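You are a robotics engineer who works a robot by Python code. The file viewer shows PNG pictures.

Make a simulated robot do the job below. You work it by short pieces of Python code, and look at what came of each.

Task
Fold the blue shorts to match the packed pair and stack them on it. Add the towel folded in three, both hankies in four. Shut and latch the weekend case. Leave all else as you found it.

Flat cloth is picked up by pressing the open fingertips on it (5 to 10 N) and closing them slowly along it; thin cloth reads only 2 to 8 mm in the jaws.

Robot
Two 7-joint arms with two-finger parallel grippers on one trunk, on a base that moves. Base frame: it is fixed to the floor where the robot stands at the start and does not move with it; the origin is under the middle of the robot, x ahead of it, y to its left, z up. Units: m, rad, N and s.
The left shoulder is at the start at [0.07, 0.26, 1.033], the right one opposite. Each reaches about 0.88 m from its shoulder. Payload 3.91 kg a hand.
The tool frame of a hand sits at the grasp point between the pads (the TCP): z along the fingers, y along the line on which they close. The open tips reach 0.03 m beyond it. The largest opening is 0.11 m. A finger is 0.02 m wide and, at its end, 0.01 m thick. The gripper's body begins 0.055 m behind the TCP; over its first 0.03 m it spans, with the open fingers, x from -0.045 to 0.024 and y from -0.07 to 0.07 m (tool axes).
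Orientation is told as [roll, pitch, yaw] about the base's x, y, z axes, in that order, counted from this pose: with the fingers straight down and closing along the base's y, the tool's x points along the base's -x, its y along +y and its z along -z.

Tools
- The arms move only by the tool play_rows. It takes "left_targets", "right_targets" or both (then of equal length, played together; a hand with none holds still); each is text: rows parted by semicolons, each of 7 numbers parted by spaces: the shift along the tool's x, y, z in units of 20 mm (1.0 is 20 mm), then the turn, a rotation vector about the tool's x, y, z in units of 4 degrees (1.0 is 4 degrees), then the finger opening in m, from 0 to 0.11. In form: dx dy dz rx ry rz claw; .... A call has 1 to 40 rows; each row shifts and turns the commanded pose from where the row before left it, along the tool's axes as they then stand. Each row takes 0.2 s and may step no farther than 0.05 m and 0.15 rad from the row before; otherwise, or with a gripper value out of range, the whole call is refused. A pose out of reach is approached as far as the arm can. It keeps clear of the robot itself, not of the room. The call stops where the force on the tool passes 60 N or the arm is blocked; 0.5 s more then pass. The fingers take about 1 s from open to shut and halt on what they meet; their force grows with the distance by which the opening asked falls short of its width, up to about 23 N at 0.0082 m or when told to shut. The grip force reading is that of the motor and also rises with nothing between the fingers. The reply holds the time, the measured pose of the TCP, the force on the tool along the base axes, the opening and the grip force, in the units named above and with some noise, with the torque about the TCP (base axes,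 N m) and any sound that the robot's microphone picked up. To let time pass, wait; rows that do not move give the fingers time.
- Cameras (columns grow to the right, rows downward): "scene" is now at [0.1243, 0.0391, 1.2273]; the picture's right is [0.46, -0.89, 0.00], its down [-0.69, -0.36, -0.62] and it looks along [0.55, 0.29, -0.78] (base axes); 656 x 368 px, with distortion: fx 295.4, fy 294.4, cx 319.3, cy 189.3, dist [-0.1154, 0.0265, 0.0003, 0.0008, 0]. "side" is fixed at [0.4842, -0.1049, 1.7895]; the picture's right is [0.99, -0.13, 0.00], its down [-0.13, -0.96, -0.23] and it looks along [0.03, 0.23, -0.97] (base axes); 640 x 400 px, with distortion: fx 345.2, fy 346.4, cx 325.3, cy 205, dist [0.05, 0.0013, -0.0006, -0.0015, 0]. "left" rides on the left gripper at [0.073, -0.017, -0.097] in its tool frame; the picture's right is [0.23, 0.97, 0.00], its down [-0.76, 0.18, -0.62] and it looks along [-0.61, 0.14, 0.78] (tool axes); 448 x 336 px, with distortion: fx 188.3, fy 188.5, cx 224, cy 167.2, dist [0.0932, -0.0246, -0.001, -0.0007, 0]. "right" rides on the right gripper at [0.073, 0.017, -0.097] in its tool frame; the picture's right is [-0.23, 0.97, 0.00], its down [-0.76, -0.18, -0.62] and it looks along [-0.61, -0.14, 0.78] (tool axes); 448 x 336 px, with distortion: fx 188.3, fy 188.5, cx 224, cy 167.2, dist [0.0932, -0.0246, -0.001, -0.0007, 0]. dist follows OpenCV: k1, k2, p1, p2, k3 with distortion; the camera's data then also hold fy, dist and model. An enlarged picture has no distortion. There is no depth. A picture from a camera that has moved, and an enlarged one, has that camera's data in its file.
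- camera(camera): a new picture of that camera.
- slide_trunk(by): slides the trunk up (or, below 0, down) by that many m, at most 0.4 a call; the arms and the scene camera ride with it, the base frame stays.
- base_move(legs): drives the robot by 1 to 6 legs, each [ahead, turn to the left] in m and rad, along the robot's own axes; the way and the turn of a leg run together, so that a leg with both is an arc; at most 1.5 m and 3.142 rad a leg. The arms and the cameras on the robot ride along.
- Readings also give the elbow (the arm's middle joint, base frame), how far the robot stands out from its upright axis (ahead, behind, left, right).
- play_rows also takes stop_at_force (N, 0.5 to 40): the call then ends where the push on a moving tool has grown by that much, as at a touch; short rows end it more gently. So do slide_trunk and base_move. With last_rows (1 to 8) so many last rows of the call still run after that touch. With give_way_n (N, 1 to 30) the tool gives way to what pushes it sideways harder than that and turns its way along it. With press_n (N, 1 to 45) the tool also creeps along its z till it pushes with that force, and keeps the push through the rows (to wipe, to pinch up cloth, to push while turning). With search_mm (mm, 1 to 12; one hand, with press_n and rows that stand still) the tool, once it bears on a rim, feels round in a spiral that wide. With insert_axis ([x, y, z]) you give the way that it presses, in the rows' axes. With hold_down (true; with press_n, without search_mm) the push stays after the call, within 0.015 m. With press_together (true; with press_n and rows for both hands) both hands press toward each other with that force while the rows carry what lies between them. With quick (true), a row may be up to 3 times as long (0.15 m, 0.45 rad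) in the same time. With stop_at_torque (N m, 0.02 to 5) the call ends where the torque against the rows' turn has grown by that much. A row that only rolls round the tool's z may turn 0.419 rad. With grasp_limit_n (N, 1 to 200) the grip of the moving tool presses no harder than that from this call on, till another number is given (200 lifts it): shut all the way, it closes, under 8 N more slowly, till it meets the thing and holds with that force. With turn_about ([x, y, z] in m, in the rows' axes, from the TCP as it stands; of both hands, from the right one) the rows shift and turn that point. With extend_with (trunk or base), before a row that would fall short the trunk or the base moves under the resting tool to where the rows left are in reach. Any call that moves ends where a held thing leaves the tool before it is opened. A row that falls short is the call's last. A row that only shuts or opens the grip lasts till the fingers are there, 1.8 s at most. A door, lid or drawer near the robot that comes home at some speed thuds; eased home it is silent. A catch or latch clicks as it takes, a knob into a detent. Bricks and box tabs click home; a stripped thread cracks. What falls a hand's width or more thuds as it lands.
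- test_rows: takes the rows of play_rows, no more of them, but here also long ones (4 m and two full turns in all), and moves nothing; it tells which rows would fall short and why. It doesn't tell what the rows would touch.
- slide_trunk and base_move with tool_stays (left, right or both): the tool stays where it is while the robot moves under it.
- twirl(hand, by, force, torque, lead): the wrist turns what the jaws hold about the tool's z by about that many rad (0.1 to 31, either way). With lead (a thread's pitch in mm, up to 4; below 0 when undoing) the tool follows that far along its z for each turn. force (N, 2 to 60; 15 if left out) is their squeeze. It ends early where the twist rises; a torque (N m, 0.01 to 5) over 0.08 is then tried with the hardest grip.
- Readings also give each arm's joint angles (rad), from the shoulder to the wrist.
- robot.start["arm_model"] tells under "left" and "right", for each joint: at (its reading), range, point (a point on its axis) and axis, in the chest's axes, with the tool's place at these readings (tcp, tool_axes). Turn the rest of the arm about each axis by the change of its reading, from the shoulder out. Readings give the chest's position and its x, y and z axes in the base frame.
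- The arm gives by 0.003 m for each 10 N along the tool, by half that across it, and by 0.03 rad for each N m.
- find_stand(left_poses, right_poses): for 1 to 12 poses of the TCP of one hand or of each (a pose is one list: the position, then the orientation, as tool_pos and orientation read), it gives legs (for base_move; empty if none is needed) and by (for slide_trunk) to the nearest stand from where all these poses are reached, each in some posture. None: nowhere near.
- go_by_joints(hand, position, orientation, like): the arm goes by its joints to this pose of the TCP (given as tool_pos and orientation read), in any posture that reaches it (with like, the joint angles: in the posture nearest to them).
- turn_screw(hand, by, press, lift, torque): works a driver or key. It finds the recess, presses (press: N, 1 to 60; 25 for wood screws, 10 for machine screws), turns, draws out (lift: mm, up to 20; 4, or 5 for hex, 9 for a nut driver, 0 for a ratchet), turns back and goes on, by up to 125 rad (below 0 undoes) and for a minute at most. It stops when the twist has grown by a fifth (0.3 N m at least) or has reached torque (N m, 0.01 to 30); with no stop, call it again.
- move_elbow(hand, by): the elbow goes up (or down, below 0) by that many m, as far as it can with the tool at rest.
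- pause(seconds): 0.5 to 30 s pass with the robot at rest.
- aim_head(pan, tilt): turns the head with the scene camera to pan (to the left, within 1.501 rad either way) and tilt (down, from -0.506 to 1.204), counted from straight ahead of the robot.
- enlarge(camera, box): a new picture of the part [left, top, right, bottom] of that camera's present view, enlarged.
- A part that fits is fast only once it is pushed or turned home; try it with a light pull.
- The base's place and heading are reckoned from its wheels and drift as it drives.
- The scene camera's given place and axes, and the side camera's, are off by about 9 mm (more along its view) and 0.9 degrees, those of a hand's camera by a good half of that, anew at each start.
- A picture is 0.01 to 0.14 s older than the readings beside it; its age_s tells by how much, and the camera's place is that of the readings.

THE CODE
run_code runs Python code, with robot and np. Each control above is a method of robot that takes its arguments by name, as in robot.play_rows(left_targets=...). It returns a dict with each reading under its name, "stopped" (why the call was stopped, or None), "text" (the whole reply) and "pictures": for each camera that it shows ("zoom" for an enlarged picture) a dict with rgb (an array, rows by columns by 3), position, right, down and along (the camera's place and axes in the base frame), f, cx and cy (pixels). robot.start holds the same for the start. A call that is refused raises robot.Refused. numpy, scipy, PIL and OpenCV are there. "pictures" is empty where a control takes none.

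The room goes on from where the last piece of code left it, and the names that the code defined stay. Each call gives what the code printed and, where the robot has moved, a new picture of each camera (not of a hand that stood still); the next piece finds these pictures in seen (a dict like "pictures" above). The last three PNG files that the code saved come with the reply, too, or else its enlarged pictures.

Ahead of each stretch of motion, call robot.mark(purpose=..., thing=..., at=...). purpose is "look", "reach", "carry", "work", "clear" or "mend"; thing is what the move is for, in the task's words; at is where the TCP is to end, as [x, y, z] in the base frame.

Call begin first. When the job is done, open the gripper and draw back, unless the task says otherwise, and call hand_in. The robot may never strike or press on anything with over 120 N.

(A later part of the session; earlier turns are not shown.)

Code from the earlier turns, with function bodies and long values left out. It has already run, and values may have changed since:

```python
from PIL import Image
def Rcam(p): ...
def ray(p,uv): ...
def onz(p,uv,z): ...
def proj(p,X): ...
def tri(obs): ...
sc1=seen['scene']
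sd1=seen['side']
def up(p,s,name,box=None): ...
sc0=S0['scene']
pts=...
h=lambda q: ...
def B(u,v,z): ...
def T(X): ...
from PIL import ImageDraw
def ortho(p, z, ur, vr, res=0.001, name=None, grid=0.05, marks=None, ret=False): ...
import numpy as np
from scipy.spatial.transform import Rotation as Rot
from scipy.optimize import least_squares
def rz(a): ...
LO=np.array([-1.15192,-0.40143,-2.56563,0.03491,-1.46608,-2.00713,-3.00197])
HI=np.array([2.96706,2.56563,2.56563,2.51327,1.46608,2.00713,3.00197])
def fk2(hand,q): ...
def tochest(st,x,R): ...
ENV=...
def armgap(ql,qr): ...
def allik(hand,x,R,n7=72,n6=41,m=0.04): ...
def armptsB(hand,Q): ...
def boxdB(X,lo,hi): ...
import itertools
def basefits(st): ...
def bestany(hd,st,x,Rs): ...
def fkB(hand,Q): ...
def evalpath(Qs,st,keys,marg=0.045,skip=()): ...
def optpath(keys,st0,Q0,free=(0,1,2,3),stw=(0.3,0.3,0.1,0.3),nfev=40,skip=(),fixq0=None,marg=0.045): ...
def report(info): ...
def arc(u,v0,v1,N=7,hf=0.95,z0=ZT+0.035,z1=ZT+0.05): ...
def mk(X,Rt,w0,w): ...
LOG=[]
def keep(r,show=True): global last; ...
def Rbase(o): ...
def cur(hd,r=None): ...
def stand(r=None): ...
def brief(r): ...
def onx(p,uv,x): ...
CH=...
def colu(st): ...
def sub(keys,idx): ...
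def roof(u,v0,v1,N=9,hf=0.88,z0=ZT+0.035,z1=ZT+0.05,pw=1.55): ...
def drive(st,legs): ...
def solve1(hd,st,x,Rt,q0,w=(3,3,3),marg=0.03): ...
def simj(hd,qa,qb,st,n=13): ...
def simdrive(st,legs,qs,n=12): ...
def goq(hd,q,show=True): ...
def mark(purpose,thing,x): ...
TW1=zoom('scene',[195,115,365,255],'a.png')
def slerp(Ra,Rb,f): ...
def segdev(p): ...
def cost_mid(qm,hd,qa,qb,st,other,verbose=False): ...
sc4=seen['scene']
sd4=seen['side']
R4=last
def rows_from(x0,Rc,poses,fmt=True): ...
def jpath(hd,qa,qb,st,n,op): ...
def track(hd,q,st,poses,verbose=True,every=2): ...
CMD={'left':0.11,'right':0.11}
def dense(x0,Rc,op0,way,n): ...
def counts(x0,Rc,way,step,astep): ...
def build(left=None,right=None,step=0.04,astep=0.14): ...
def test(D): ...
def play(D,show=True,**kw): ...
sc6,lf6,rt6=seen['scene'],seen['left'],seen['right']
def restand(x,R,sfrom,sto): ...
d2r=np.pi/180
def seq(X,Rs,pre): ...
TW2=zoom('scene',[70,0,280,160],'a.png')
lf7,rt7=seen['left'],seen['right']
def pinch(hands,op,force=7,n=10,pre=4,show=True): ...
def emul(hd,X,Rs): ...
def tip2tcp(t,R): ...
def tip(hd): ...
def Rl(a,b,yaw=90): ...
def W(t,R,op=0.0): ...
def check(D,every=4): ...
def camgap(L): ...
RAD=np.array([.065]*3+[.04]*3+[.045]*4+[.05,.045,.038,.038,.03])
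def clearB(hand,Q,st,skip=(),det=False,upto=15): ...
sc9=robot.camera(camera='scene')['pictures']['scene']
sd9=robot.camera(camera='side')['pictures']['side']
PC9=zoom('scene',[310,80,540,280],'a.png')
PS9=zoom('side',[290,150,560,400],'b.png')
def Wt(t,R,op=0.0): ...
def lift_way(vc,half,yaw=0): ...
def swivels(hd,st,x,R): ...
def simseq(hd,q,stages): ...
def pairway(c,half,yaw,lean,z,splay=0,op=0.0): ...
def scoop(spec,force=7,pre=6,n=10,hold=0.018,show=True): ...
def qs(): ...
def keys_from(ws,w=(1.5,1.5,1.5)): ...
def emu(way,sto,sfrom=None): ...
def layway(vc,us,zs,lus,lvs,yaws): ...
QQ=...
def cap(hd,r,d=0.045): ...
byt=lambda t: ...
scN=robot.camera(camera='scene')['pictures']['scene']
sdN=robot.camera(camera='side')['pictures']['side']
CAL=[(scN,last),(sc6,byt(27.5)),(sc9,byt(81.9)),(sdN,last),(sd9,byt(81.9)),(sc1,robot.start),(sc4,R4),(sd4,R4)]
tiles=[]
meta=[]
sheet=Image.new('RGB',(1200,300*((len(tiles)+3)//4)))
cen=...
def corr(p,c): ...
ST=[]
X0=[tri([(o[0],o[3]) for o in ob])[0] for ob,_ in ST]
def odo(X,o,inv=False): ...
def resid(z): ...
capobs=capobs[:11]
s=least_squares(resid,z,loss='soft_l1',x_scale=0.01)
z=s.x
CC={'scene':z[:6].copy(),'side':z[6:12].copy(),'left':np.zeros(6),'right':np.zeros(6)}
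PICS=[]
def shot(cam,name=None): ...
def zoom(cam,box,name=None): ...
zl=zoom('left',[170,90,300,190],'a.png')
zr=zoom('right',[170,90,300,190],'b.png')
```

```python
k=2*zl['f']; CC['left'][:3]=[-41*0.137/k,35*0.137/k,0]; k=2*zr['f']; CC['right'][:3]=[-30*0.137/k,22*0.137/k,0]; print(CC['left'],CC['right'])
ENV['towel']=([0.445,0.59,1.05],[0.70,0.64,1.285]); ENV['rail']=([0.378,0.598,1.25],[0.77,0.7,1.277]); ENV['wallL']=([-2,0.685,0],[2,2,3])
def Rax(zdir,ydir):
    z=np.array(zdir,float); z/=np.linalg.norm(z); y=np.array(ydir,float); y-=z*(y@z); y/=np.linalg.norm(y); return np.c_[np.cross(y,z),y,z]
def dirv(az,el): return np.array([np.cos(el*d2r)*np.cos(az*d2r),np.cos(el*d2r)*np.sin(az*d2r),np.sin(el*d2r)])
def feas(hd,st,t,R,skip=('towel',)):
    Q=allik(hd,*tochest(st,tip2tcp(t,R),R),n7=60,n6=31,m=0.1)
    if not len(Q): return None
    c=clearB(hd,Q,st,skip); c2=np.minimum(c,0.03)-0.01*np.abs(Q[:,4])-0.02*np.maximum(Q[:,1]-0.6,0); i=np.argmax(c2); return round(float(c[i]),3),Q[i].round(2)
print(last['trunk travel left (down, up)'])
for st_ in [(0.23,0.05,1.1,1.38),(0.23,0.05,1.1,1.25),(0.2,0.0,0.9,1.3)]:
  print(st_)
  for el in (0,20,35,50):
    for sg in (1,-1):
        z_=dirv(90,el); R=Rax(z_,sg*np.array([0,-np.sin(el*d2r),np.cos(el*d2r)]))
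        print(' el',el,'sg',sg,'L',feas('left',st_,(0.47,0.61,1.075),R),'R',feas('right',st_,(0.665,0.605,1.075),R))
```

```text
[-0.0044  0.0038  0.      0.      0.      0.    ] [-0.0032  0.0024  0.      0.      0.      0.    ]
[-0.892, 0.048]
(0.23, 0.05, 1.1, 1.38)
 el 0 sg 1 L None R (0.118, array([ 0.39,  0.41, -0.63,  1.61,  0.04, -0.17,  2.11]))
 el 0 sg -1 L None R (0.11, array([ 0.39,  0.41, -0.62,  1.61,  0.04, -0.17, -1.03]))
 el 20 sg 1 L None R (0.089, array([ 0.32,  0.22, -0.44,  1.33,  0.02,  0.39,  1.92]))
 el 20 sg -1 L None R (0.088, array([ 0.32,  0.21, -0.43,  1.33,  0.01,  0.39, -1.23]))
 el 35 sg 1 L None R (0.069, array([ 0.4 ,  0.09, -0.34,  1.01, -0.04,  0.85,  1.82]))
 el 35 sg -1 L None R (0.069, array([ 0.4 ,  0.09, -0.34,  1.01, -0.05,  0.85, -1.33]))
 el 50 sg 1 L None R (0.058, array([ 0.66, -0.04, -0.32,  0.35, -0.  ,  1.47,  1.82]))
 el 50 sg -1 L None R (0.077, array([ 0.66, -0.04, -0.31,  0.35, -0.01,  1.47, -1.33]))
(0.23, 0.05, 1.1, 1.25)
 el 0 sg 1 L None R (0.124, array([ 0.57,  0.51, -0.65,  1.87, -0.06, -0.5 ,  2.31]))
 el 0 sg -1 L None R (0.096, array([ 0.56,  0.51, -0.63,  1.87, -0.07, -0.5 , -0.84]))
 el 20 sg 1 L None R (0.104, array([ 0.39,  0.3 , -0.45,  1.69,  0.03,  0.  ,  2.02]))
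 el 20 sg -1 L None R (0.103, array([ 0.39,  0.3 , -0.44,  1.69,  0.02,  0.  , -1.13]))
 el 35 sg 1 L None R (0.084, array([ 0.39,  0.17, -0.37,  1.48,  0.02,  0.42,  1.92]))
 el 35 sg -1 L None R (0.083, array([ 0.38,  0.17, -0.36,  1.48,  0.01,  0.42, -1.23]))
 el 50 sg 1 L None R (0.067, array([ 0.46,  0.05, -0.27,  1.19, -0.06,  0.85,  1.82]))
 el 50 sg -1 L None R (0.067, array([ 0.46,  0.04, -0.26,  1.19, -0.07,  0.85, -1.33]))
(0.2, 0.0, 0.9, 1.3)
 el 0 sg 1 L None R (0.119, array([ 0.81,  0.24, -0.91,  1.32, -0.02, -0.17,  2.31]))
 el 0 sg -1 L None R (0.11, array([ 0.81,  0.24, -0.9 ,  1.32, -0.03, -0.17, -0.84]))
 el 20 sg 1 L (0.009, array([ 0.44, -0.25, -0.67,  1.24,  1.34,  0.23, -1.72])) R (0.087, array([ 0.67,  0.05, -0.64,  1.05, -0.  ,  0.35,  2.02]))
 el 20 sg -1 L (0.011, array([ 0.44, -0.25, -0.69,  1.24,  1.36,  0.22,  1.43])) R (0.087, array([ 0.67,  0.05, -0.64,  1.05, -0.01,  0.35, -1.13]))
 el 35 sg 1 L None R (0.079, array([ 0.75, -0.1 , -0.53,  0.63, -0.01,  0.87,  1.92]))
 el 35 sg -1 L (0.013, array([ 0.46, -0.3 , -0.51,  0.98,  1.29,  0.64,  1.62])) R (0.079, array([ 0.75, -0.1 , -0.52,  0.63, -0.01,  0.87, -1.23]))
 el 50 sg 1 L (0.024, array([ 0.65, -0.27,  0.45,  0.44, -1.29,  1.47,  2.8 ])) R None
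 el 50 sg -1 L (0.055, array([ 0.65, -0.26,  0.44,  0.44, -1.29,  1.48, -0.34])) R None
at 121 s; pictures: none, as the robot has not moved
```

```python
def Rhem(az,el,sg):
    z_=dirv(az,el); return Rax(z_,sg*np.array([0,1.,0])-0*z_)
for sgL,sgR in itertools.product((1,-1),(1,-1)):
    RLh=Rhem(50,42,sgL); RRh=Rhem(92,42,sgR)
    tL=np.array([0.472,0.606,1.078]); tR=np.array([0.664,0.602,1.08])
    ws=[(W(tL+[0,-0.002,-dz],RLh),W(tR+[0,-0.002,-dz],RRh)) for dz in (0.05,0)]
    st_=drive(stand(),[(0.092,1.384)]); st_[3]=1.3
    q0={'left':np.array([0.45,-0.1,-0.5,1.0,0,0.8,-1.5*sgL]),'right':np.array([0.45,0.05,-0.3,1.0,0,0.8,-1.5*sgR])}
    c,s_,I=optpath(keys_from(ws,(2,2,2)),st_,q0,free=(2,3),nfev=60,marg=0.025,skip=('towel',)); print(sgL,sgR,c,s_,'camL',RLh[:,0].round(2),'camR',RRh[:,0].round(2)); report(I)
```

```text
1 1 0.0028673775252484788 [0.2402 0.0176 1.0464 1.1949] camL [ 0.81  0.   -0.58] camR [1.   0.   0.04]
l 0 [0.458 0.587 1.008] e0.000 lean [144. 139.] yaw  22 lim0.29 self 0.028 [ 0.18 -0.11 -0.3   1.62  0.08  0.47  0.57] gap0.117
l 1 [0.458 0.587 1.058] e0.000 lean [145. 140.] yaw  22 lim0.28 self 0.025 [ 0.22 -0.12 -0.3   1.74  0.08  0.33  0.56] gap0.116
r 0 [0.665 0.578 1.01 ] e0.000 lean [-178.  132.] yaw  -2 lim0.45 table 0.081 [ 0.52  0.05 -0.41  1.21  0.    0.65 -1.3 ] gap0.117
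r 1 [0.665 0.578 1.06 ] e0.000 lean [-178.  132.] yaw  -2 lim0.46 self 0.087 [ 0.55  0.06 -0.4   1.33 -0.    0.52 -1.28] gap0.116
1 -1 0.0028817551110836975 [0.2402 0.0176 1.0281 1.2025] camL [ 0.81  0.   -0.58] camR [-1.   -0.   -0.04]
l 0 [0.458 0.587 1.008] e0.000 lean [144. 139.] yaw  22 lim0.28 self 0.028 [ 0.17 -0.12 -0.26  1.62  0.05  0.49  0.56] gap0.063
l 1 [0.458 0.587 1.058] e0.000 lean [145. 140.] yaw  22 lim0.27 self 0.025 [ 0.2  -0.13 -0.27  1.74  0.06  0.35  0.55] gap0.062
r 0 [0.665 0.578 1.01 ] e0.000 lean [-178.  132.] yaw 178 lim0.42 self 0.078 [ 0.53  0.02 -0.38  1.16 -0.06  0.68  1.8 ] gap0.063
r 1 [0.665 0.578 1.06 ] e0.000 lean [-178.  132.] yaw 178 lim0.42 self 0.082 [ 0.55  0.02 -0.37  1.29 -0.06  0.55  1.82] gap0.062
-1 1 0.031689559900650095 [0.2402 0.0176 1.076  1.3617] camL [-0.81  0.    0.58] camR [1.   0.   0.04]
l 0 [0.458 0.587 1.008] e0.000 lean [143. 138.] yaw-157 lim0.17 self 0.032 [ 0.42 -0.23  0.35  0.59 -1.15  0.95  2.77] gap0.140
l 1 [0.458 0.587 1.058] e0.000 lean [148. 145.] yaw-161 lim0.12 self 0.025 [ 0.42 -0.28  0.47  0.73 -1.26  0.83  2.75] gap0.141
r 0 [0.665 0.578 1.01 ] e0.000 lean [-179.  128.] yaw  -3 lim0.12 self 0.083 [ 0.64 -0.05 -0.4   0.4  -0.    1.23 -1.36] gap0.140
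r 1 [0.665 0.578 1.06 ] e0.000 lean [-177.  133.] yaw  -2 lim0.40 self 0.080 [ 0.58 -0.   -0.39  0.69 -0.01  1.11 -1.35] gap0.141
-1 -1 0.03168955996684016 [0.2402 0.0176 1.076  1.3617] camL [-0.81  0.    0.58] camR [-1.   -0.   -0.04]
l 0 [0.458 0.587 1.008] e0.000 lean [143. 138.] yaw-157 lim0.17 self 0.032 [ 0.42 -0.23  0.35  0.59 -1.15  0.95  2.77] gap0.079
l 1 [0.458 0.587 1.058] e0.000 lean [148. 145.] yaw-161 lim0.12 self 0.025 [ 0.42 -0.28  0.47  0.73 -1.26  0.83  2.75] gap0.080
r 0 [0.665 0.578 1.01 ] e0.000 lean [-179.  128.] yaw 177 lim0.12 self 0.083 [ 0.64 -0.05 -0.4   0.4  -0.    1.23  1.78] gap0.079
r 1 [0.665 0.578 1.06 ] e0.000 lean [-177.  133.] yaw 178 lim0.40 self 0.080 [ 0.58 -0.   -0.39  0.69 -0.01  1.11  1.79] gap0.080
at 121 s; pictures: none, as the robot has not moved
```

```python
legT=(0.095,1.46); st=stand(); stT=drive(st,[legT]); print(stT,colu(stT)); simdrive(st,[legT],qs(),6)
RLh=Rhem(50,36,1); RRh=Rhem(95,38,1)
tL=np.array([0.472,0.606,1.078]); tR=np.array([0.664,0.602,1.08])
def nowat(hd,s): p,R,_,_=fk2(hd,qs()[hd]); return rz(s[2])@p+[s[0],s[1],s[3]],rz(s[2])@R
wayL=[W((0.47,0.50,0.955),slerp(nowat('left',stT)[1],RLh,0.6),0.04),W(tL+[0,-0.004,-0.06],RLh,0.04),W(tL,RLh,0.04)]
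wayR=[W((0.68,0.47,0.955),slerp(nowat('right',stT)[1],RRh,0.6),0.04),W(tR+[0,-0.004,-0.06],RRh,0.04),W(tR,RRh,0.04)]
for hd,w in (('left',wayL),('right',wayR)):
    x0,Rc=nowat(hd,stT); P=dense(x0,Rc,0.04,w,[10,7,2]); Q=track(hd,qs()[hd],stT,P,every=3); QQ[hd]=Q
print([round(armgap(a,b),3) for a,b in zip(QQ['left'],QQ['right'])])
print(test(build(left=emu(wayL,stT),right=emu(wayR,stT))))
```

```text
[0.2411 0.0212 1.0263 1.3821] 0.3110301008193885
[ 0.16 -0.   -0.43  1.38] col0.157 l [ 0.47 -0.16  0.95] cam 0.078 r [ 0.45 -0.38  0.94] cam 0.029
[ 0.18 -0.01 -0.14  1.38] col0.138 l [ 0.52 -0.07  0.95] cam 0.078 r [ 0.56 -0.29  0.94] cam 0.029
[ 0.2  -0.01  0.15  1.38] col0.158 l [0.54 0.03 0.95] cam 0.078 r [ 0.64 -0.17  0.94] cam 0.029
[ 0.21 -0.    0.44  1.38] col0.213 l [0.53 0.13 0.95] cam 0.078 r [ 0.69 -0.03  0.94] cam 0.029
[0.23 0.01 0.73 1.38] col0.265 l [0.49 0.23 0.95] cam 0.078 r [0.69 0.12 0.94] cam 0.029
[0.24 0.02 1.03 1.38] col0.311 l [0.43 0.31 0.95] cam 0.078 r [0.65 0.26 0.94] cam 0.029
l 0 [0.433 0.327 0.948] e0.000 [ 0.57  0.19 -1.54  2.   -0.03 -1.82  1.97] elb [0.13 0.41 1.07] self 0.086 cam 0.087
l 3 [0.439 0.377 0.951] e0.000 [ 0.96  0.18 -2.    1.98 -0.18 -1.73  2.6 ] elb [0.18 0.5  1.16] cam 0.105 self 0.124
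l 6 [0.445 0.427 0.954] e0.008 [ 1.25 -0.04 -2.52  1.87  0.04 -1.79  2.95] elb [0.26 0.5  1.24] cam 0.105 rail 0.111
l 9 [0.451 0.477 0.957] e0.060 [ 1.25 -0.07 -2.52  1.7   0.03 -1.87  2.95] elb [0.28 0.49 1.24] cam 0.101 rail 0.110
l 12 [0.453 0.522 0.976] e0.108 [ 1.26 -0.1  -2.52  1.57  0.03 -1.95  2.95] elb [0.28 0.49 1.25] cam 0.097 rail 0.106
l 15 [0.456 0.568 0.994] e0.155 [ 1.27 -0.12 -2.52  1.37  0.07 -1.96  2.95] elb [0.29 0.48 1.25] towel 0.065 cam 0.096
l 18 [0.456 0.587 1.06 ] e0.159 [ 1.41 -0.09 -2.52  1.47  0.08 -1.96  2.95] elb [0.29 0.5  1.3 ] towel 0.026 rail 0.080
r 0 [0.652 0.283 0.945] e0.000 [ 0.19  0.6  -0.73  2.15 -0.48 -1.46  0.92] elb [ 0.71 -0.08  1.07] cam 0.060 self 0.161
r 3 [0.657 0.336 0.948] e0.000 [ 1.26  0.42 -2.28  2.   -0.52 -1.56  2.05] elb [0.78 0.16 1.25] cam 0.101 self 0.176
r 6 [0.662 0.39  0.95 ] e0.000 [ 1.28  0.14 -2.52  1.74 -0.69 -1.75  2.31] elb [0.71 0.23 1.25] cam 0.100 self 0.147
r 9 [0.667 0.443 0.953] e0.000 [ 1.1  -0.02 -2.52  1.23 -1.35 -1.94  2.84] elb [0.65 0.24 1.19] cam 0.097 self 0.113
r 12 [0.666 0.499 0.974] e0.070 [ 1.04 -0.15 -2.52  0.86 -1.42 -1.96  2.95] elb [0.59 0.25 1.17] self 0.092 cam 0.096
r 15 [0.666 0.556 0.995] e0.134 [ 1.09 -0.23 -2.52  0.75 -1.42 -1.96  2.85] elb [0.57 0.27 1.19] towel 0.084 self 0.090
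r 18 [0.666 0.578 1.062] e0.137 [ 1.19 -0.26 -2.52  0.76 -1.42 -1.96  2.88] elb [0.57 0.28 1.22] towel 0.026 cam 0.096
[0.067, 0.069, 0.072, 0.077, 0.083, 0.087, 0.085, 0.064, 0.043, 0.027, 0.01, -0.004, -0.014, -0.004, -0.026, -0.037, -0.041, -0.043, -0.042]
left hand would fall short: row 8, 9, 10, 11, 12, 13, 14, 15, 16, 17 (row 8: joint 3, 7 at its end (1 is at the shoulder); short by 0.016 m and 0.105 rad; another posture of the arm reaches the last pose; with extend_with the robot looks for a place from which the rows are in reach)
right hand would fall short: row 11, 12, 13, 14, 15, 16, 17, 19 (row 11: joint 3, 5 at its end (1 is at the shoulder); short by 0.004 m and 0.017 rad; another posture of the arm reaches the last pose; with extend_with the robot looks for a place from which the rows are in reach)
at 121 s; pictures: scene, side
```

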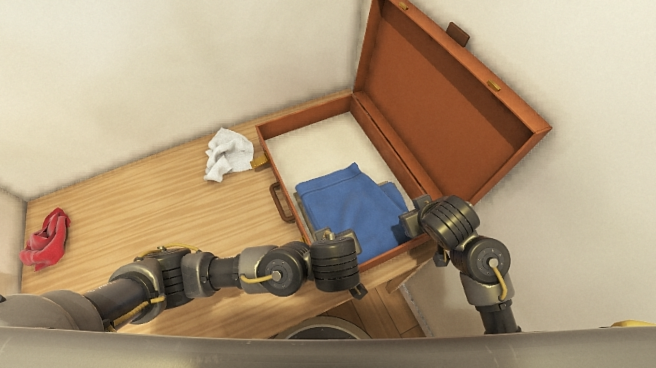

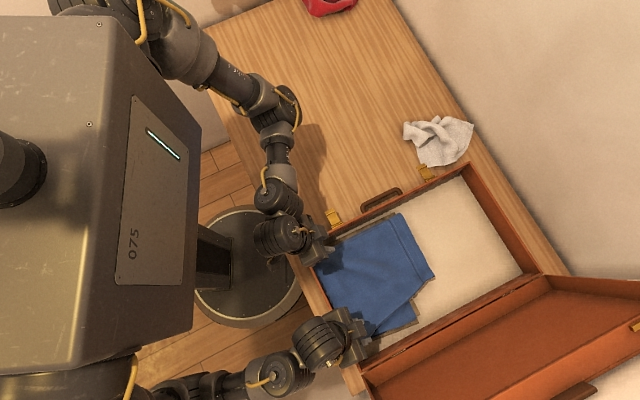

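```python
from scipy.interpolate import CubicSpline
def transit(qa,qb,st,N=7,skip=(),marg=0.03,other=None,tipz=0.83,nfev=40,init=None):
    "qa,qb: dict hand->q. returns dict hand->(N,7)"
    hs=list(qa); Z=rz(st[2]); o=np.array([st[0],st[1],st[3]]); sub_=np.linspace(0,1,2*N-1); kn=np.linspace(0,1,N)
    M=np.array([np.interp(sub_,kn,e) for e in np.eye(N)]).T
    def un(z): return {h_:np.vstack([qa[h_],z[i*7*(N-2):(i+1)*7*(N-2)].reshape(N-2,7),qb[h_]]) for i,h_ in enumerate(hs)}
    Lo={k:armptsB(k,np.array(v)[None]) for k,v in (other or {}).items()}
    def f(z):
        res=[];Ls=dict(Lo)
        for hd,Q in un(z).items():
            Qd=M@Q; p,R,L=fkB(hd,Qd); Ls[hd]=L; Lw=L@Z.T+o; tp=(p+0.03*R[:,:,2])@Z.T+o
            res+=[0.5*np.diff(Q,axis=0).ravel(),0.5*np.diff(Q,2,axis=0).ravel(),4*np.diff(p,axis=0).ravel()]
            for k,b in ENV.items():
                if k in skip: continue
                res.append(25*np.maximum(marg-(boxdB(Lw,*b)-RAD),0).max(1)); res.append(25*np.maximum(marg+0.01-boxdB(tp,*b),0))
            res.append(25*np.maximum(0.02-np.min([boxdB(L[:,3:],*b)-RAD[3:] for b in CH],axis=0),0).max(1))
            res.append(25*np.maximum(0.08-camgap(L),0)); res.append(10*np.maximum(tipz-tp[:,2],0))
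            res.append((8*np.maximum(0.12-np.minimum(Qd-LO-np.array([0,0,0,0.2,0,0,0]),HI-Qd),0)).ravel())
        if len(Ls)==2:
            g=(np.linalg.norm(Ls['left'][:,3:,None]-Ls['right'][:,None,3:],axis=-1)-RAD[3:,None]-RAD[None,3:]).min((1,2)); res.append(25*np.maximum(0.04-g,0))
        return np.concatenate(res)
    z0=np.concatenate([(init[h_] if init else np.linspace(qa[h_],qb[h_],N))[1:-1].ravel() for h_ in hs])
    return un(least_squares(f,z0,max_nfev=nfev).x)
def q2rows(Qs,st,ops,step=0.042,astep=0.135,ends=None):
    "resample joint paths evenly into poses; ends: exact final poses"
    N=len(next(iter(Qs.values()))); s=np.linspace(0,1,200); P={}; cost=np.zeros(199); Z=rz(st[2]); o=np.array([st[0],st[1],st[3]])
    sp={h_:CubicSpline(np.linspace(0,1,N),Q,bc_type='natural') for h_,Q in Qs.items()}
    for h_ in Qs:
        p,R,_=fkB(h_,sp[h_](s)); cost=np.maximum(cost,np.maximum(np.linalg.norm(np.diff(p,axis=0),axis=1)/step,np.linalg.norm(Rot.from_matrix(np.transpose(R[:-1],(0,2,1))@R[1:]).as_rotvec(),axis=1)/astep))
    cum=np.r_[0,np.cumsum(cost)]; n=int(np.ceil(cum[-1])); ss=np.interp(np.arange(1,n+1)/n*cum[-1],cum,s)
    for h_ in Qs:
        p,R,_=fkB(h_,sp[h_](ss)); P[h_]=[(Z@a+o,Z@b,CMD[h_]+(ops[h_]-CMD[h_])*min(1,(i+1)/(0.7*n))) for i,(a,b) in enumerate(zip(p,R))]
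        if ends and h_ in ends: P[h_][-1]=(ends[h_][0],ends[h_][1],ops[h_])
    return P
ws=[(W(tL+[0,-0.004,-dz],RLh),W(tR+[0,-0.004,-dz],RRh)) for dz in (0.06,0)]
q0={'left':np.array([0.4,-0.15,-0.3,1.0,0,0.8,0.56]),'right':np.array([0.55,0.0,-0.4,0.8,0,0.9,-1.3])}
c,_,I=optpath(keys_from(ws,(3,3,3)),stT,q0,free=(),nfev=60,marg=0.025,skip=('towel',)); print(c); report(I)
qb={k:I[k]['Q'][0] for k in q0}
Qs=transit(qs(),qb,stT,skip=()); P=q2rows(Qs,stT,{'left':0.04,'right':0.04})
for hd in P: QQ[hd]=track(hd,qs()[hd],stT,P[hd],every=4)
print(len(P['left']),min(armgap(a,b) for a,b in zip(QQ['left'],QQ['right'])))
print(test({k:emu(v,stT) for k,v in P.items()}))
```

```text
0.09610612543717523
l 0 [0.456 0.583 1.   ] e0.000 lean [138. 133.] yaw  28 lim0.27 self 0.025 [ 0.18 -0.13 -0.2   1.03  0.    0.96  0.5 ] gap0.130
l 1 [0.456 0.583 1.06 ] e0.000 lean [139. 134.] yaw  28 lim0.27 self 0.027 [ 0.12 -0.13 -0.21  1.31  0.01  0.75  0.49] gap0.132
r 0 [0.666 0.574 1.002] e0.001 lean [-176.  120.] yaw -11 lim0.12 self 0.080 [ 0.64 -0.05 -0.49  0.4  -0.    1.12 -1.4 ] gap0.130
r 1 [0.666 0.574 1.062] e0.000 lean [-174.  128.] yaw  -8 lim0.34 self 0.082 [ 0.6  -0.01 -0.49  0.63 -0.01  1.09 -1.38] gap0.132
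l 0 [0.443 0.325 0.941] e0.000 [ 0.44  0.18 -1.37  1.98  0.04 -1.74  1.74] elb [0.11 0.38 1.04] self 0.075 cam 0.082
l 4 [0.481 0.396 0.936] e0.000 [ 0.34  0.3  -1.12  1.91  0.01 -1.13  1.55] elb [0.05 0.38 1.04] self 0.097 cam 0.100
l 8 [0.497 0.466 0.945] e0.000 [ 0.36  0.39 -1.17  1.72  0.28 -0.48  1.38] elb [0.03 0.39 1.05] cam 0.111 self 0.117
l 12 [0.489 0.529 0.966] e0.000 [ 0.32  0.31 -1.14  1.4   0.6   0.13  1.24] elb [0.05 0.37 1.04] towel 0.098 self 0.100
l 16 [0.464 0.578 0.994] e0.000 [ 0.32  0.05 -0.92  0.94  0.94  0.67  1.25] elb [0.13 0.33 1.03] self 0.046 towel 0.079
l 17 [0.456 0.583 1.   ] e0.000 [ 0.33 -0.06 -0.78  0.79  1.02  0.84  1.28] elb [0.17 0.32 1.03] self 0.026 towel 0.077
r 0 [0.653 0.29  0.941] e0.000 [-0.09  0.21 -0.2   2.13 -0.43 -1.38  0.24] elb [ 0.56 -0.09  1.01] cam 0.039 self 0.092
r 4 [0.661 0.384 0.939] e0.000 [ 0.04  0.36 -0.43  1.88 -0.19 -0.75 -0.04] elb [ 0.62 -0.08  1.02] cam 0.078 self 0.118
r 8 [0.667 0.465 0.948] e0.000 [ 0.17  0.3  -0.52  1.52 -0.04 -0.11 -0.41] elb [ 0.63 -0.03  1.03] self 0.103 cam 0.111
r 12 [0.67  0.529 0.966] e0.000 [ 0.36  0.16 -0.62  1.05  0.12  0.49 -0.74] elb [0.62 0.06 1.04] self 0.075 towel 0.122
r 16 [0.668 0.569 0.993] e0.000 [ 0.59 -0.03 -0.64  0.49  0.29  1.01 -1.03] elb [0.59 0.16 1.08] self 0.064 towel 0.087
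r 17 [0.666 0.574 1.002] e0.000 [ 0.66 -0.08 -0.6   0.32  0.28  1.16 -1.14] elb [0.59 0.19 1.1 ] self 0.067 towel 0.081
18 0.06480350331836005
every row is in reach
at 121 s; pictures: scene, side
```

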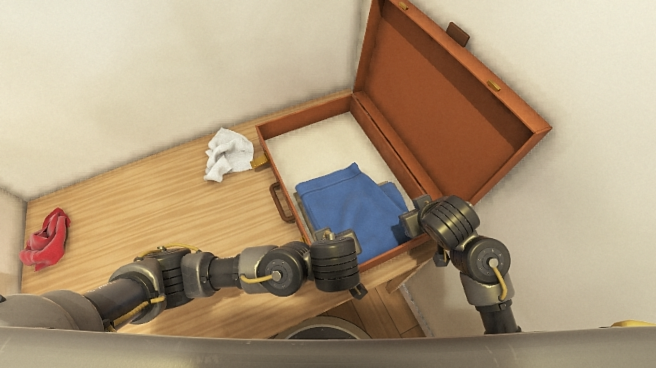

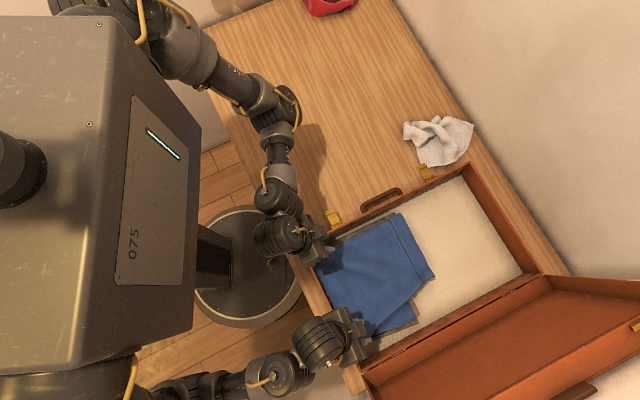

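```python
mark('reach','towel',(0.43,0.31,0.95))
r=keep(robot.base_move(legs=[list(legT)]))
r=keep(robot.aim_head(pan=0.0,tilt=0.72),False)
p=shot('scene'); print(proj(p,B(0.45,0.6,1.05)),proj(p,B(0.69,0.6,1.05)),proj(p,B(0.45,0.6,1.28)),proj(p,B(0.69,0.6,1.28)))
c=proj(p,B(0.57,0.6,1.17)); TW3=zoom('scene',[c[0]-130,c[1]-75,c[0]+130,c[1]+75]); up(TW3,2,'a.png')
ps=zoom('side',[290,170,520,370]); ortho(ps,0.81,(0.39,0.96),(-0.5,-0.1),0.0006,'b.png')
```

```text
t 124.6 stopped: None stand [0.24  0.023 1.049 1.382]
  l [0.4233 0.316  0.9462] lean [13. 25.] yaw81 open 0.0322 grip 0.2 F [0.1 0.3 0.1] q [ 0.47  0.15 -1.44  2.    0.02 -1.88  1.81] self 0.070
  r [0.644  0.276  0.9447] lean [17. 26.] yaw80 open 0.0322 grip 0.0 F [ 0.2  0.3 -0.4] q [-0.11  0.21 -0.21  2.18 -0.41 -1.53  0.29] cam 0.030
[277.8087 234.9599] [359.3295 200.5735] [265.7761 156.3735] [367.8059 124.908 ]
at 126 s; pictures: scene, right, left, side, a.png, b.png
```

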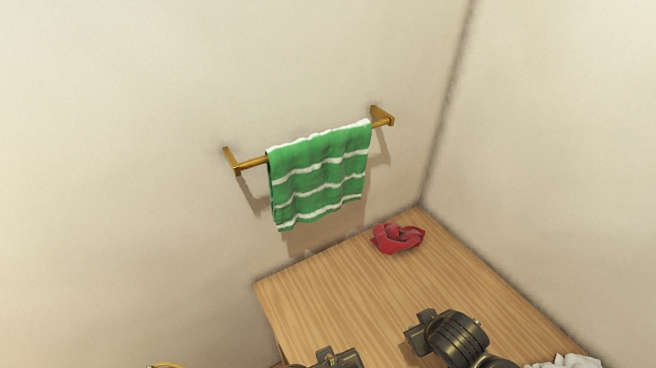

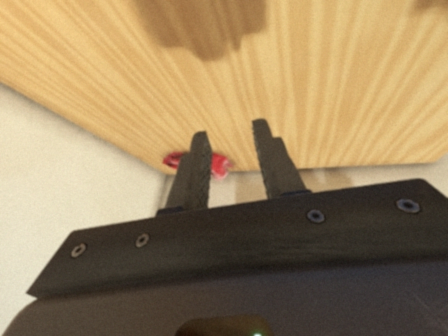

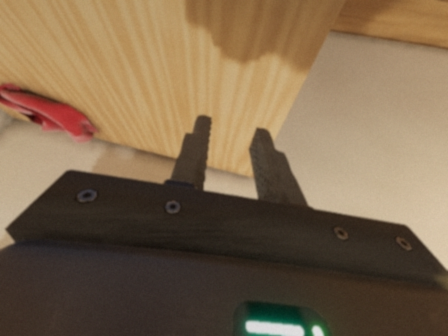

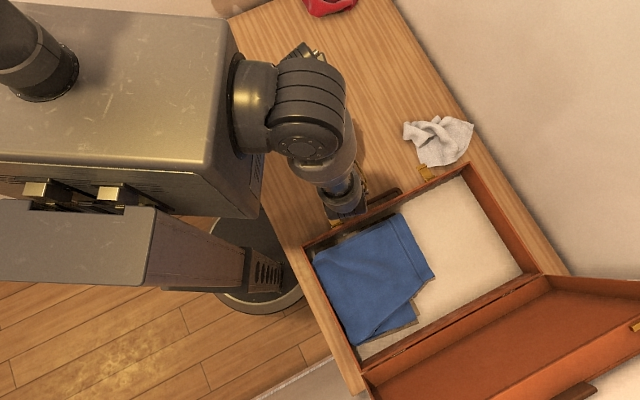

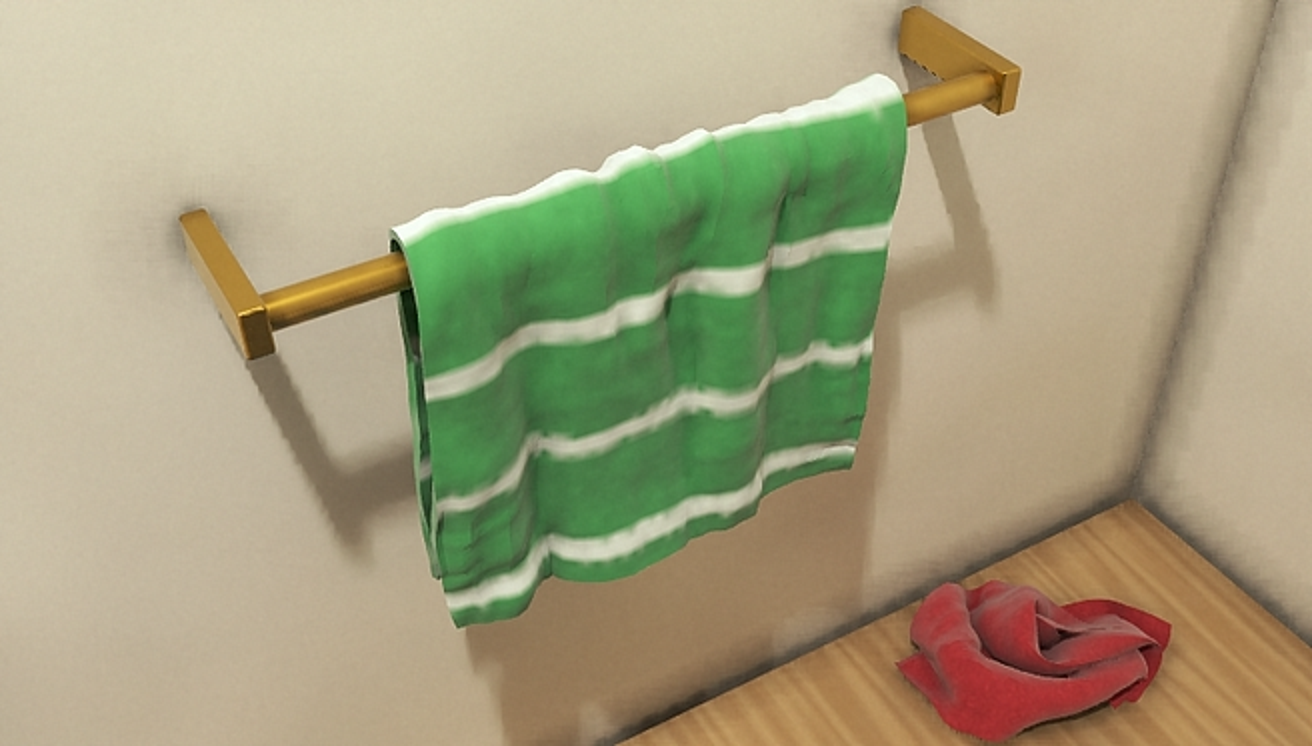

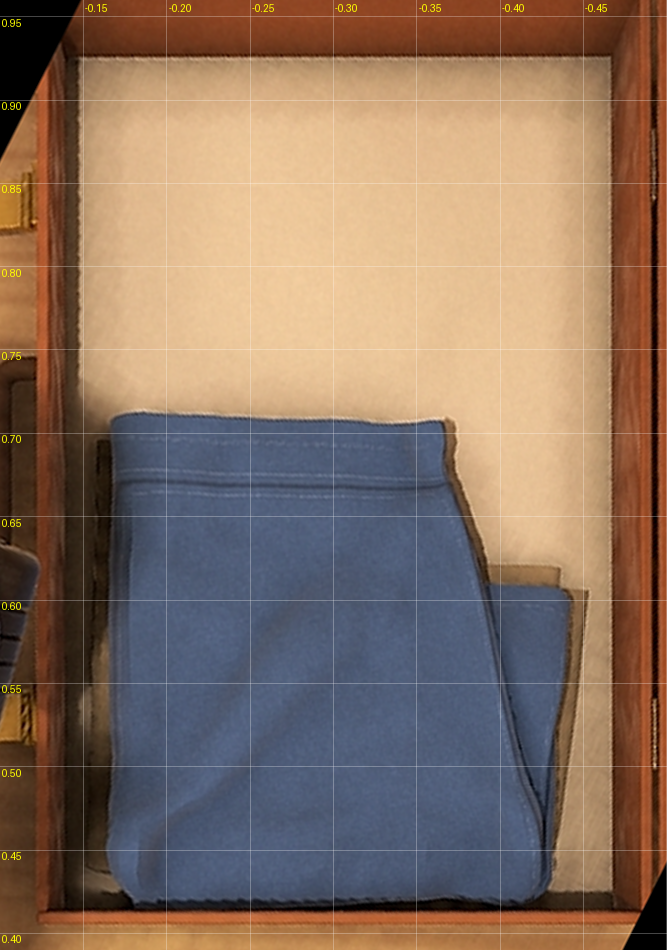

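```python
Xs=z[22:].reshape(-1,3)
for i,q in zip((0,1,2,3,4,5),[(240,317),(247,359),(178,219),(457,627),(437,578),(852,468)]):
    d=ray(TW3,h(q)); o=TW3['position']; t=(Xs[i]-o)@d; print(i,T(Xs[i]).round(3),'ray point',T(o+d*t).round(3))
def goal(ws,w=(3,3,3),q0=None,skip=(),marg=0.025,hands=('left','right'),verbose=True):
    keys={hd:(np.array([a[0] for a in ws[hd]]),np.array([a[1] for a in ws[hd]]),np.tile(np.array(w,float),(len(ws[hd]),1))) for hd in ws}
    c,_,I=optpath(keys,stand(),q0 or qs(),free=(),nfev=60,marg=marg,skip=skip)
    if verbose: print('cost',c); report(I)
    return I
RLh=Rhem(50,36,1); RRh=Rhem(95,33,1)
tL=np.array([0.470,0.604,1.076]); tR=np.array([0.664,0.600,1.079])
gL=W(tL+[0,-0.004,-0.05],RLh,0.04); gR=W(tR+[0,-0.004,-0.05],RRh,0.04)
I=goal({'left':[gL],'right':[gR]},w=(10,10,10),q0=qb,skip=('towel',))
Qs=transit(qs(),{k:I[k]['Q'][0] for k in ('left','right')},stand()); P=q2rows(Qs,stand(),{'left':0.04,'right':0.04},ends={'left':gL,'right':gR})
if check(P,6):
    mark('reach','towel',gL[0]); r=play(P)
```

```text
0 [0.382 0.604 1.274] ray point [0.388 0.603 1.274]
1 [0.381 0.601 1.253] ray point [0.386 0.602 1.256]
2 [0.381 0.682 1.274] ray point [0.386 0.681 1.275]
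3 [0.449 0.602 1.055] ray point [0.454 0.603 1.056]
4 [0.451 0.63  1.063] ray point [0.456 0.63  1.065]
5 [0.684 0.595 1.057] ray point [0.689 0.595 1.06 ]
cost 1.0234124308786438e-17
l 0 [0.454 0.581 1.008] e0.000 lean [139. 133.] yaw  28 lim0.27 self 0.025 [ 0.18 -0.13 -0.27  1.06  0.08  0.94  0.55] gap0.136
r 0 [0.666 0.571 1.013] e0.000 lean [-172.  123.] yaw -11 lim0.17 self 0.086 [ 0.62 -0.   -0.43  0.46 -0.18  1.15 -1.56] gap0.136
19 every row is in reach
l 0 [0.435 0.328 0.942] e0.000 [ 0.45  0.18 -1.38  1.99  0.04 -1.75  1.75] elb [0.1  0.38 1.04] self 0.075 cam 0.082
l 6 [0.482 0.422 0.938] e0.000 [ 0.37  0.34 -1.18  1.86  0.12 -0.92  1.54] elb [0.03 0.39 1.05] cam 0.105 self 0.107
l 12 [0.487 0.516 0.962] e0.000 [ 0.34  0.33 -1.19  1.49  0.56 -0.03  1.29] elb [0.03 0.38 1.04] self 0.104 towel 0.105
l 18 [0.454 0.581 1.008] e0.000 [ 0.35 -0.05 -0.85  0.8   1.07  0.8   1.31] elb [0.16 0.32 1.03] self 0.026 towel 0.074
r 0 [0.646 0.298 0.942] e0.000 [-0.09  0.22 -0.2   2.14 -0.44 -1.4   0.23] elb [ 0.56 -0.09  1.01] cam 0.038 self 0.092
r 6 [0.658 0.418 0.944] e0.000 [ 0.08  0.38 -0.44  1.78 -0.2  -0.52 -0.23] elb [ 0.64 -0.06  1.03] cam 0.091 self 0.121
r 12 [0.666 0.515 0.967] e0.000 [ 0.31  0.25 -0.57  1.2  -0.02  0.38 -0.76] elb [0.64 0.03 1.04] self 0.093 cam 0.123
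r 18 [0.666 0.571 1.013] e0.000 [ 0.62 -0.02 -0.6   0.44  0.24  1.15 -1.19] elb [0.6  0.17 1.09] self 0.071 towel 0.081
gap 0.065
t 130.4 stopped: None stand [0.24  0.022 1.048 1.383]
  l [0.4542 0.5812 1.0084] lean [138. 133.] yaw28 open 0.0382 grip 0.0 F [ 0.1 -0.1  0.6] q [ 0.34 -0.05 -0.86  0.8   1.07  0.79  1.31] self 0.027
  r [0.6665 0.5712 1.0129] lean [-172.  123.] yaw-11 open 0.0381 grip 0.1 F [-0.1  0.3  0.1] q [ 0.62 -0.02 -0.6   0.43  0.24  1.16 -1.19] self 0.071
   > left joints allow a turn about the tool's z of: [1.396, -2.443]
   > right joints allow a turn about the tool's z of: [4.712, -1.92]
at 130 s; pictures: scene, right, left, side
```

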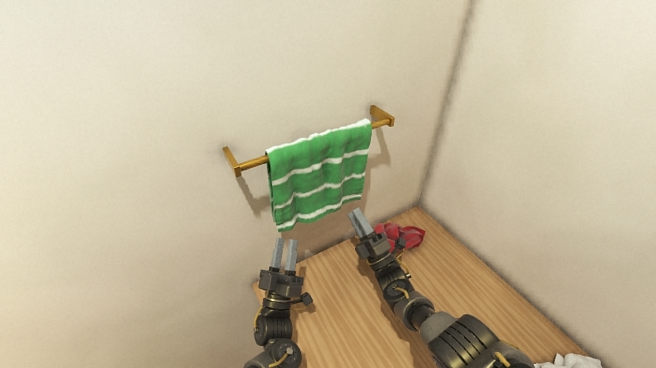

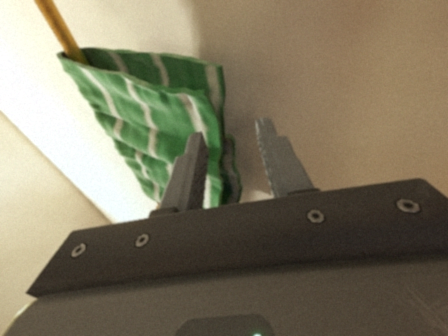

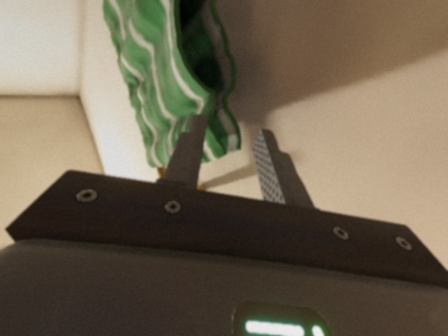

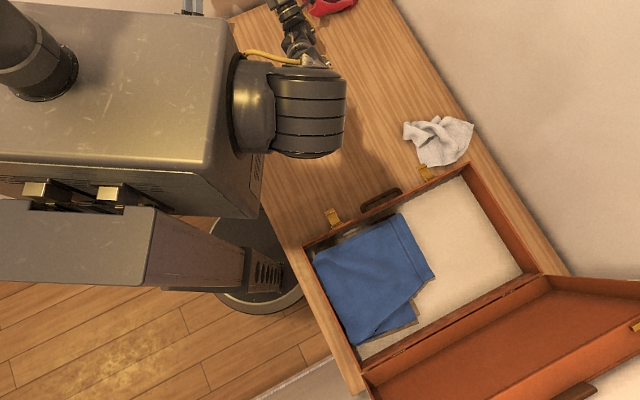

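```python
zl=zoom('left',[130,50,290,170]); zr=zoom('right',[150,40,310,160]); up(zl,2,'a.png'); up(zr,2,'b.png')
c=proj(shot('scene'),B(0.57,0.6,1.07)); TW4=zoom('scene',[c[0]-70,c[1]-40,c[0]+70,c[1]+40]); up(TW4,2,'c.png')
for k,X in (('fn',(0.454,0.603,1.056)),('bn',(0.456,0.63,1.065)),('ff',(0.689,0.595,1.06))):
    print(k,(proj(zl,B(*X))*2).round(),(proj(zr,B(*X))*2).round(),(proj(TW4,B(*X))*2).round())
```

```text
fn [481. 604.] [ 447. 1110.] [274. 567.]
bn [566. 565.] [ 468. 1018.] [236. 474.]
ff [   23. -1036.] [225. 317.] [1029.  262.]
at 130 s; pictures: a.png, b.png, c.png
```

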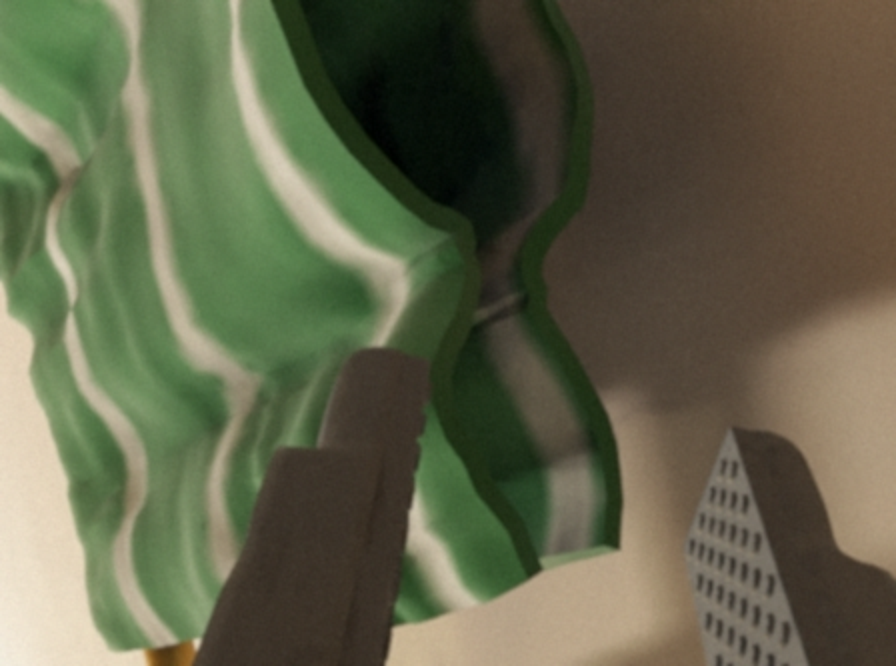

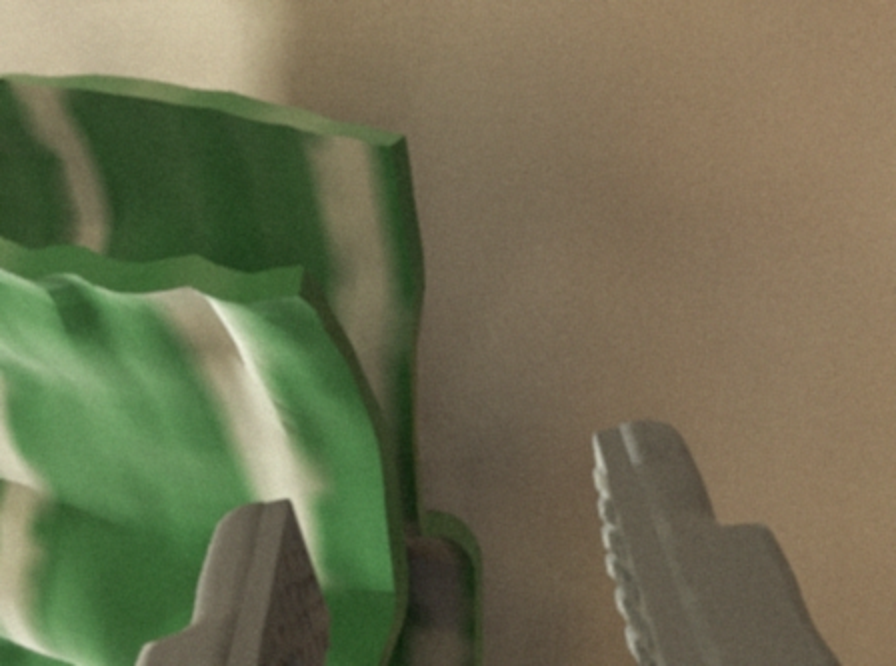

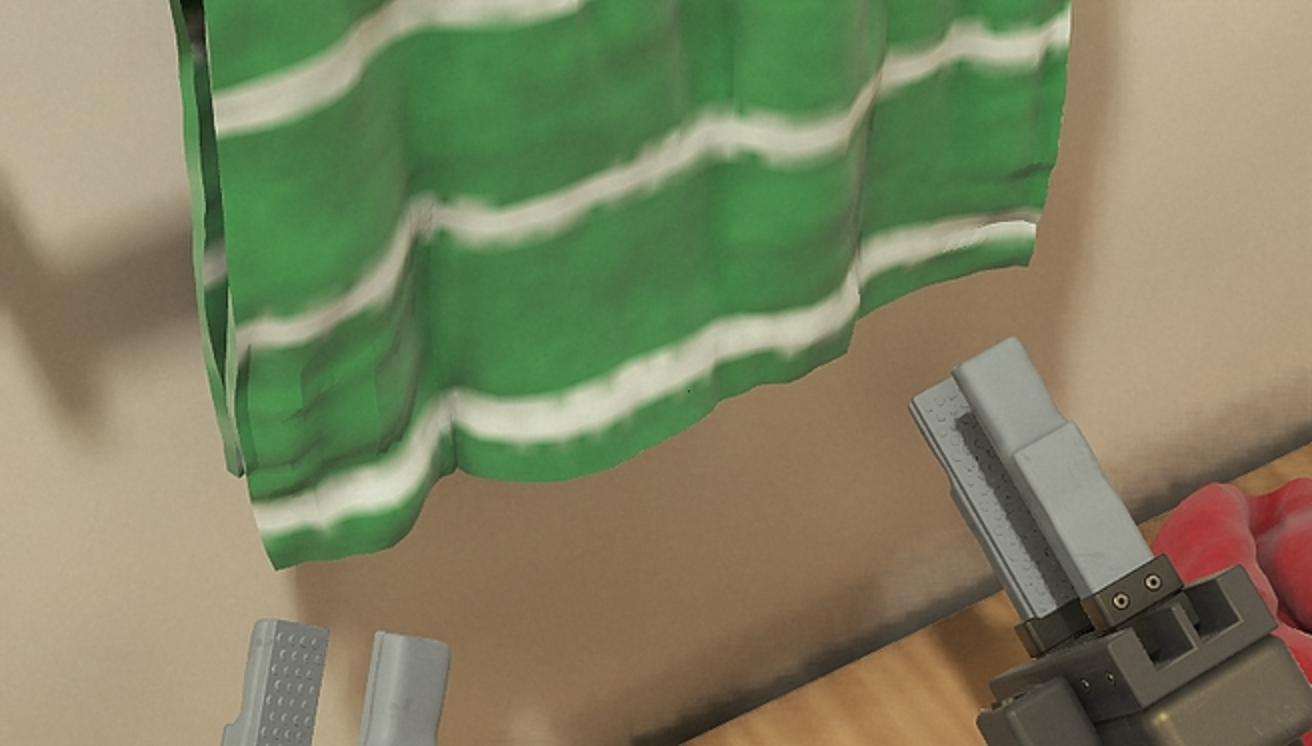

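```python
for k,o in (('front near',[(zl,h((535,573))),(TW4,h((277,570)))]),('back near',[(zl,h((615,548))),(TW4,h((238,474)))]),('front dip',[(zl,h((462,230))),(TW4,h((455,470)))]),('front far',[(zr,h((302,292))),(TW4,h((1030,266)))])):
    X,e=tri(o); print(k,T(X).round(4),np.round(e,4))
print('front hem L',T(onz(zl,h([(535,573),(480,480),(445,400),(462,300)]),1.048)).round(3).tolist())
print('back hem L',T(onz(zl,h([(615,548),(605,450),(570,350),(535,270)]),1.058)).round(3).tolist())
print('front hem R',T(onz(zr,h([(302,285),(350,360),(390,480),(398,590)]),1.05)).round(3).tolist())
print('back hem R',T(onz(zr,h([(400,140),(415,280),(410,420),(412,530)]),1.055)).round(3).tolist())
for hd in ('left','right'):
    x,R=cur(hd); print(hd,[(tip(hd)+s_*0.02*R[:,1]).round(3) for s_ in (-1,1)])
```

```text
front near [0.4567 0.6087 1.0476] [0.0003 0.0003]
back near [0.4577 0.6361 1.058 ] [0.0005 0.0005]
front dip [0.512  0.6133 1.0516] [0.0005 0.0005]
front far [0.6925 0.6004 1.0514] [0.0014 0.0014]
front hem L [[0.457, 0.609, 1.048], [0.473, 0.603, 1.048], [0.486, 0.6, 1.048], [0.501, 0.607, 1.048]]
back hem L [[0.457, 0.636, 1.058], [0.475, 0.639, 1.058], [0.493, 0.636, 1.058], [0.508, 0.632, 1.058]]
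front hem R [[0.693, 0.6, 1.05], [0.679, 0.607, 1.05], [0.656, 0.612, 1.05], [0.636, 0.61, 1.05]]
back hem R [[0.7, 0.633, 1.055], [0.68, 0.633, 1.055], [0.659, 0.626, 1.055], [0.639, 0.623, 1.055]]
left [array([0.478, 0.584, 1.035]), array([0.462, 0.616, 1.017])]
right [array([0.662, 0.585, 1.046]), array([0.667, 0.607, 1.013])]
at 130 s; pictures: none, as the robot has not moved
```

```python
tL=np.array([0.478,0.608,1.071]); tR=np.array([0.671,0.612,1.072])
L=[W(tL+[0,-0.002,-0.028],RLh,0.036),W(tL,RLh,0.036)]; Rr=[W(tR+[0,-0.002,-0.028],RRh,0.04),W(tR,RRh,0.04)]
D=build(left=L,right=Rr,step=0.012)
for hd,t_,R_,op in (('left',tL,RLh,0.036),('right',tR,RRh,0.04)):
    D[hd]+=[W(t_,R_,op*f) for f in (1,0.8,0.6,0.4,0.2,0,0,0)]
if check(D,20):
    mark('reach','towel',L[-1][0]); r=play(D)
    zoom('left',[130,50,290,170],'a.png'); zoom('right',[150,40,310,160],'b.png'); zoom('scene',[c[0]-70,c[1]-40,c[0]+70,c[1]+40],'c.png')
```

```text
13 every row is in reach
l 0 [0.458 0.584 1.017] e0.000 [ 0.35 -0.04 -0.88  0.83  1.07  0.75  1.29] elb [0.16 0.32 1.04] self 0.030 towel 0.066
l 12 [0.462 0.589 1.053] e0.000 [ 0.38  0.05 -0.99  1.04  1.06  0.58  1.21] elb [0.13 0.34 1.04] towel 0.038 self 0.048
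r 0 [0.67  0.578 1.02 ] e0.000 [ 0.64 -0.02 -0.6   0.42  0.23  1.15 -1.19] elb [0.6  0.18 1.1 ] towel 0.071 self 0.073
r 12 [0.673 0.587 1.056] e0.000 [ 0.61  0.05 -0.66  0.67  0.27  0.96 -1.14] elb [0.62 0.16 1.09] towel 0.049 self 0.078
gap 0.136
t 135.1 stopped: None stand [0.24  0.022 1.048 1.383]
  l [0.4622 0.5896 1.0537] lean [139. 134.] yaw27 open 0.0042 grip 22.9 F [ 0.2 -0.2  0.4] q [ 0.37  0.05 -0.98  1.04  1.04  0.59  1.2 ] towel 0.038
  r [0.6737 0.5863 1.0554] lean [-172.  123.] yaw-11 open 0.0029 grip 23.5 F [-0.2  0.3 -0.3] q [ 0.6   0.05 -0.65  0.68  0.27  0.96 -1.15] towel 0.049
   > left joints allow a turn about the tool's z of: [4.363, -2.443]
   > right joints allow a turn about the tool's z of: [5.061, -2.269]
at 135 s; pictures: scene, right, left, side, a.png, b.png, c.png
```

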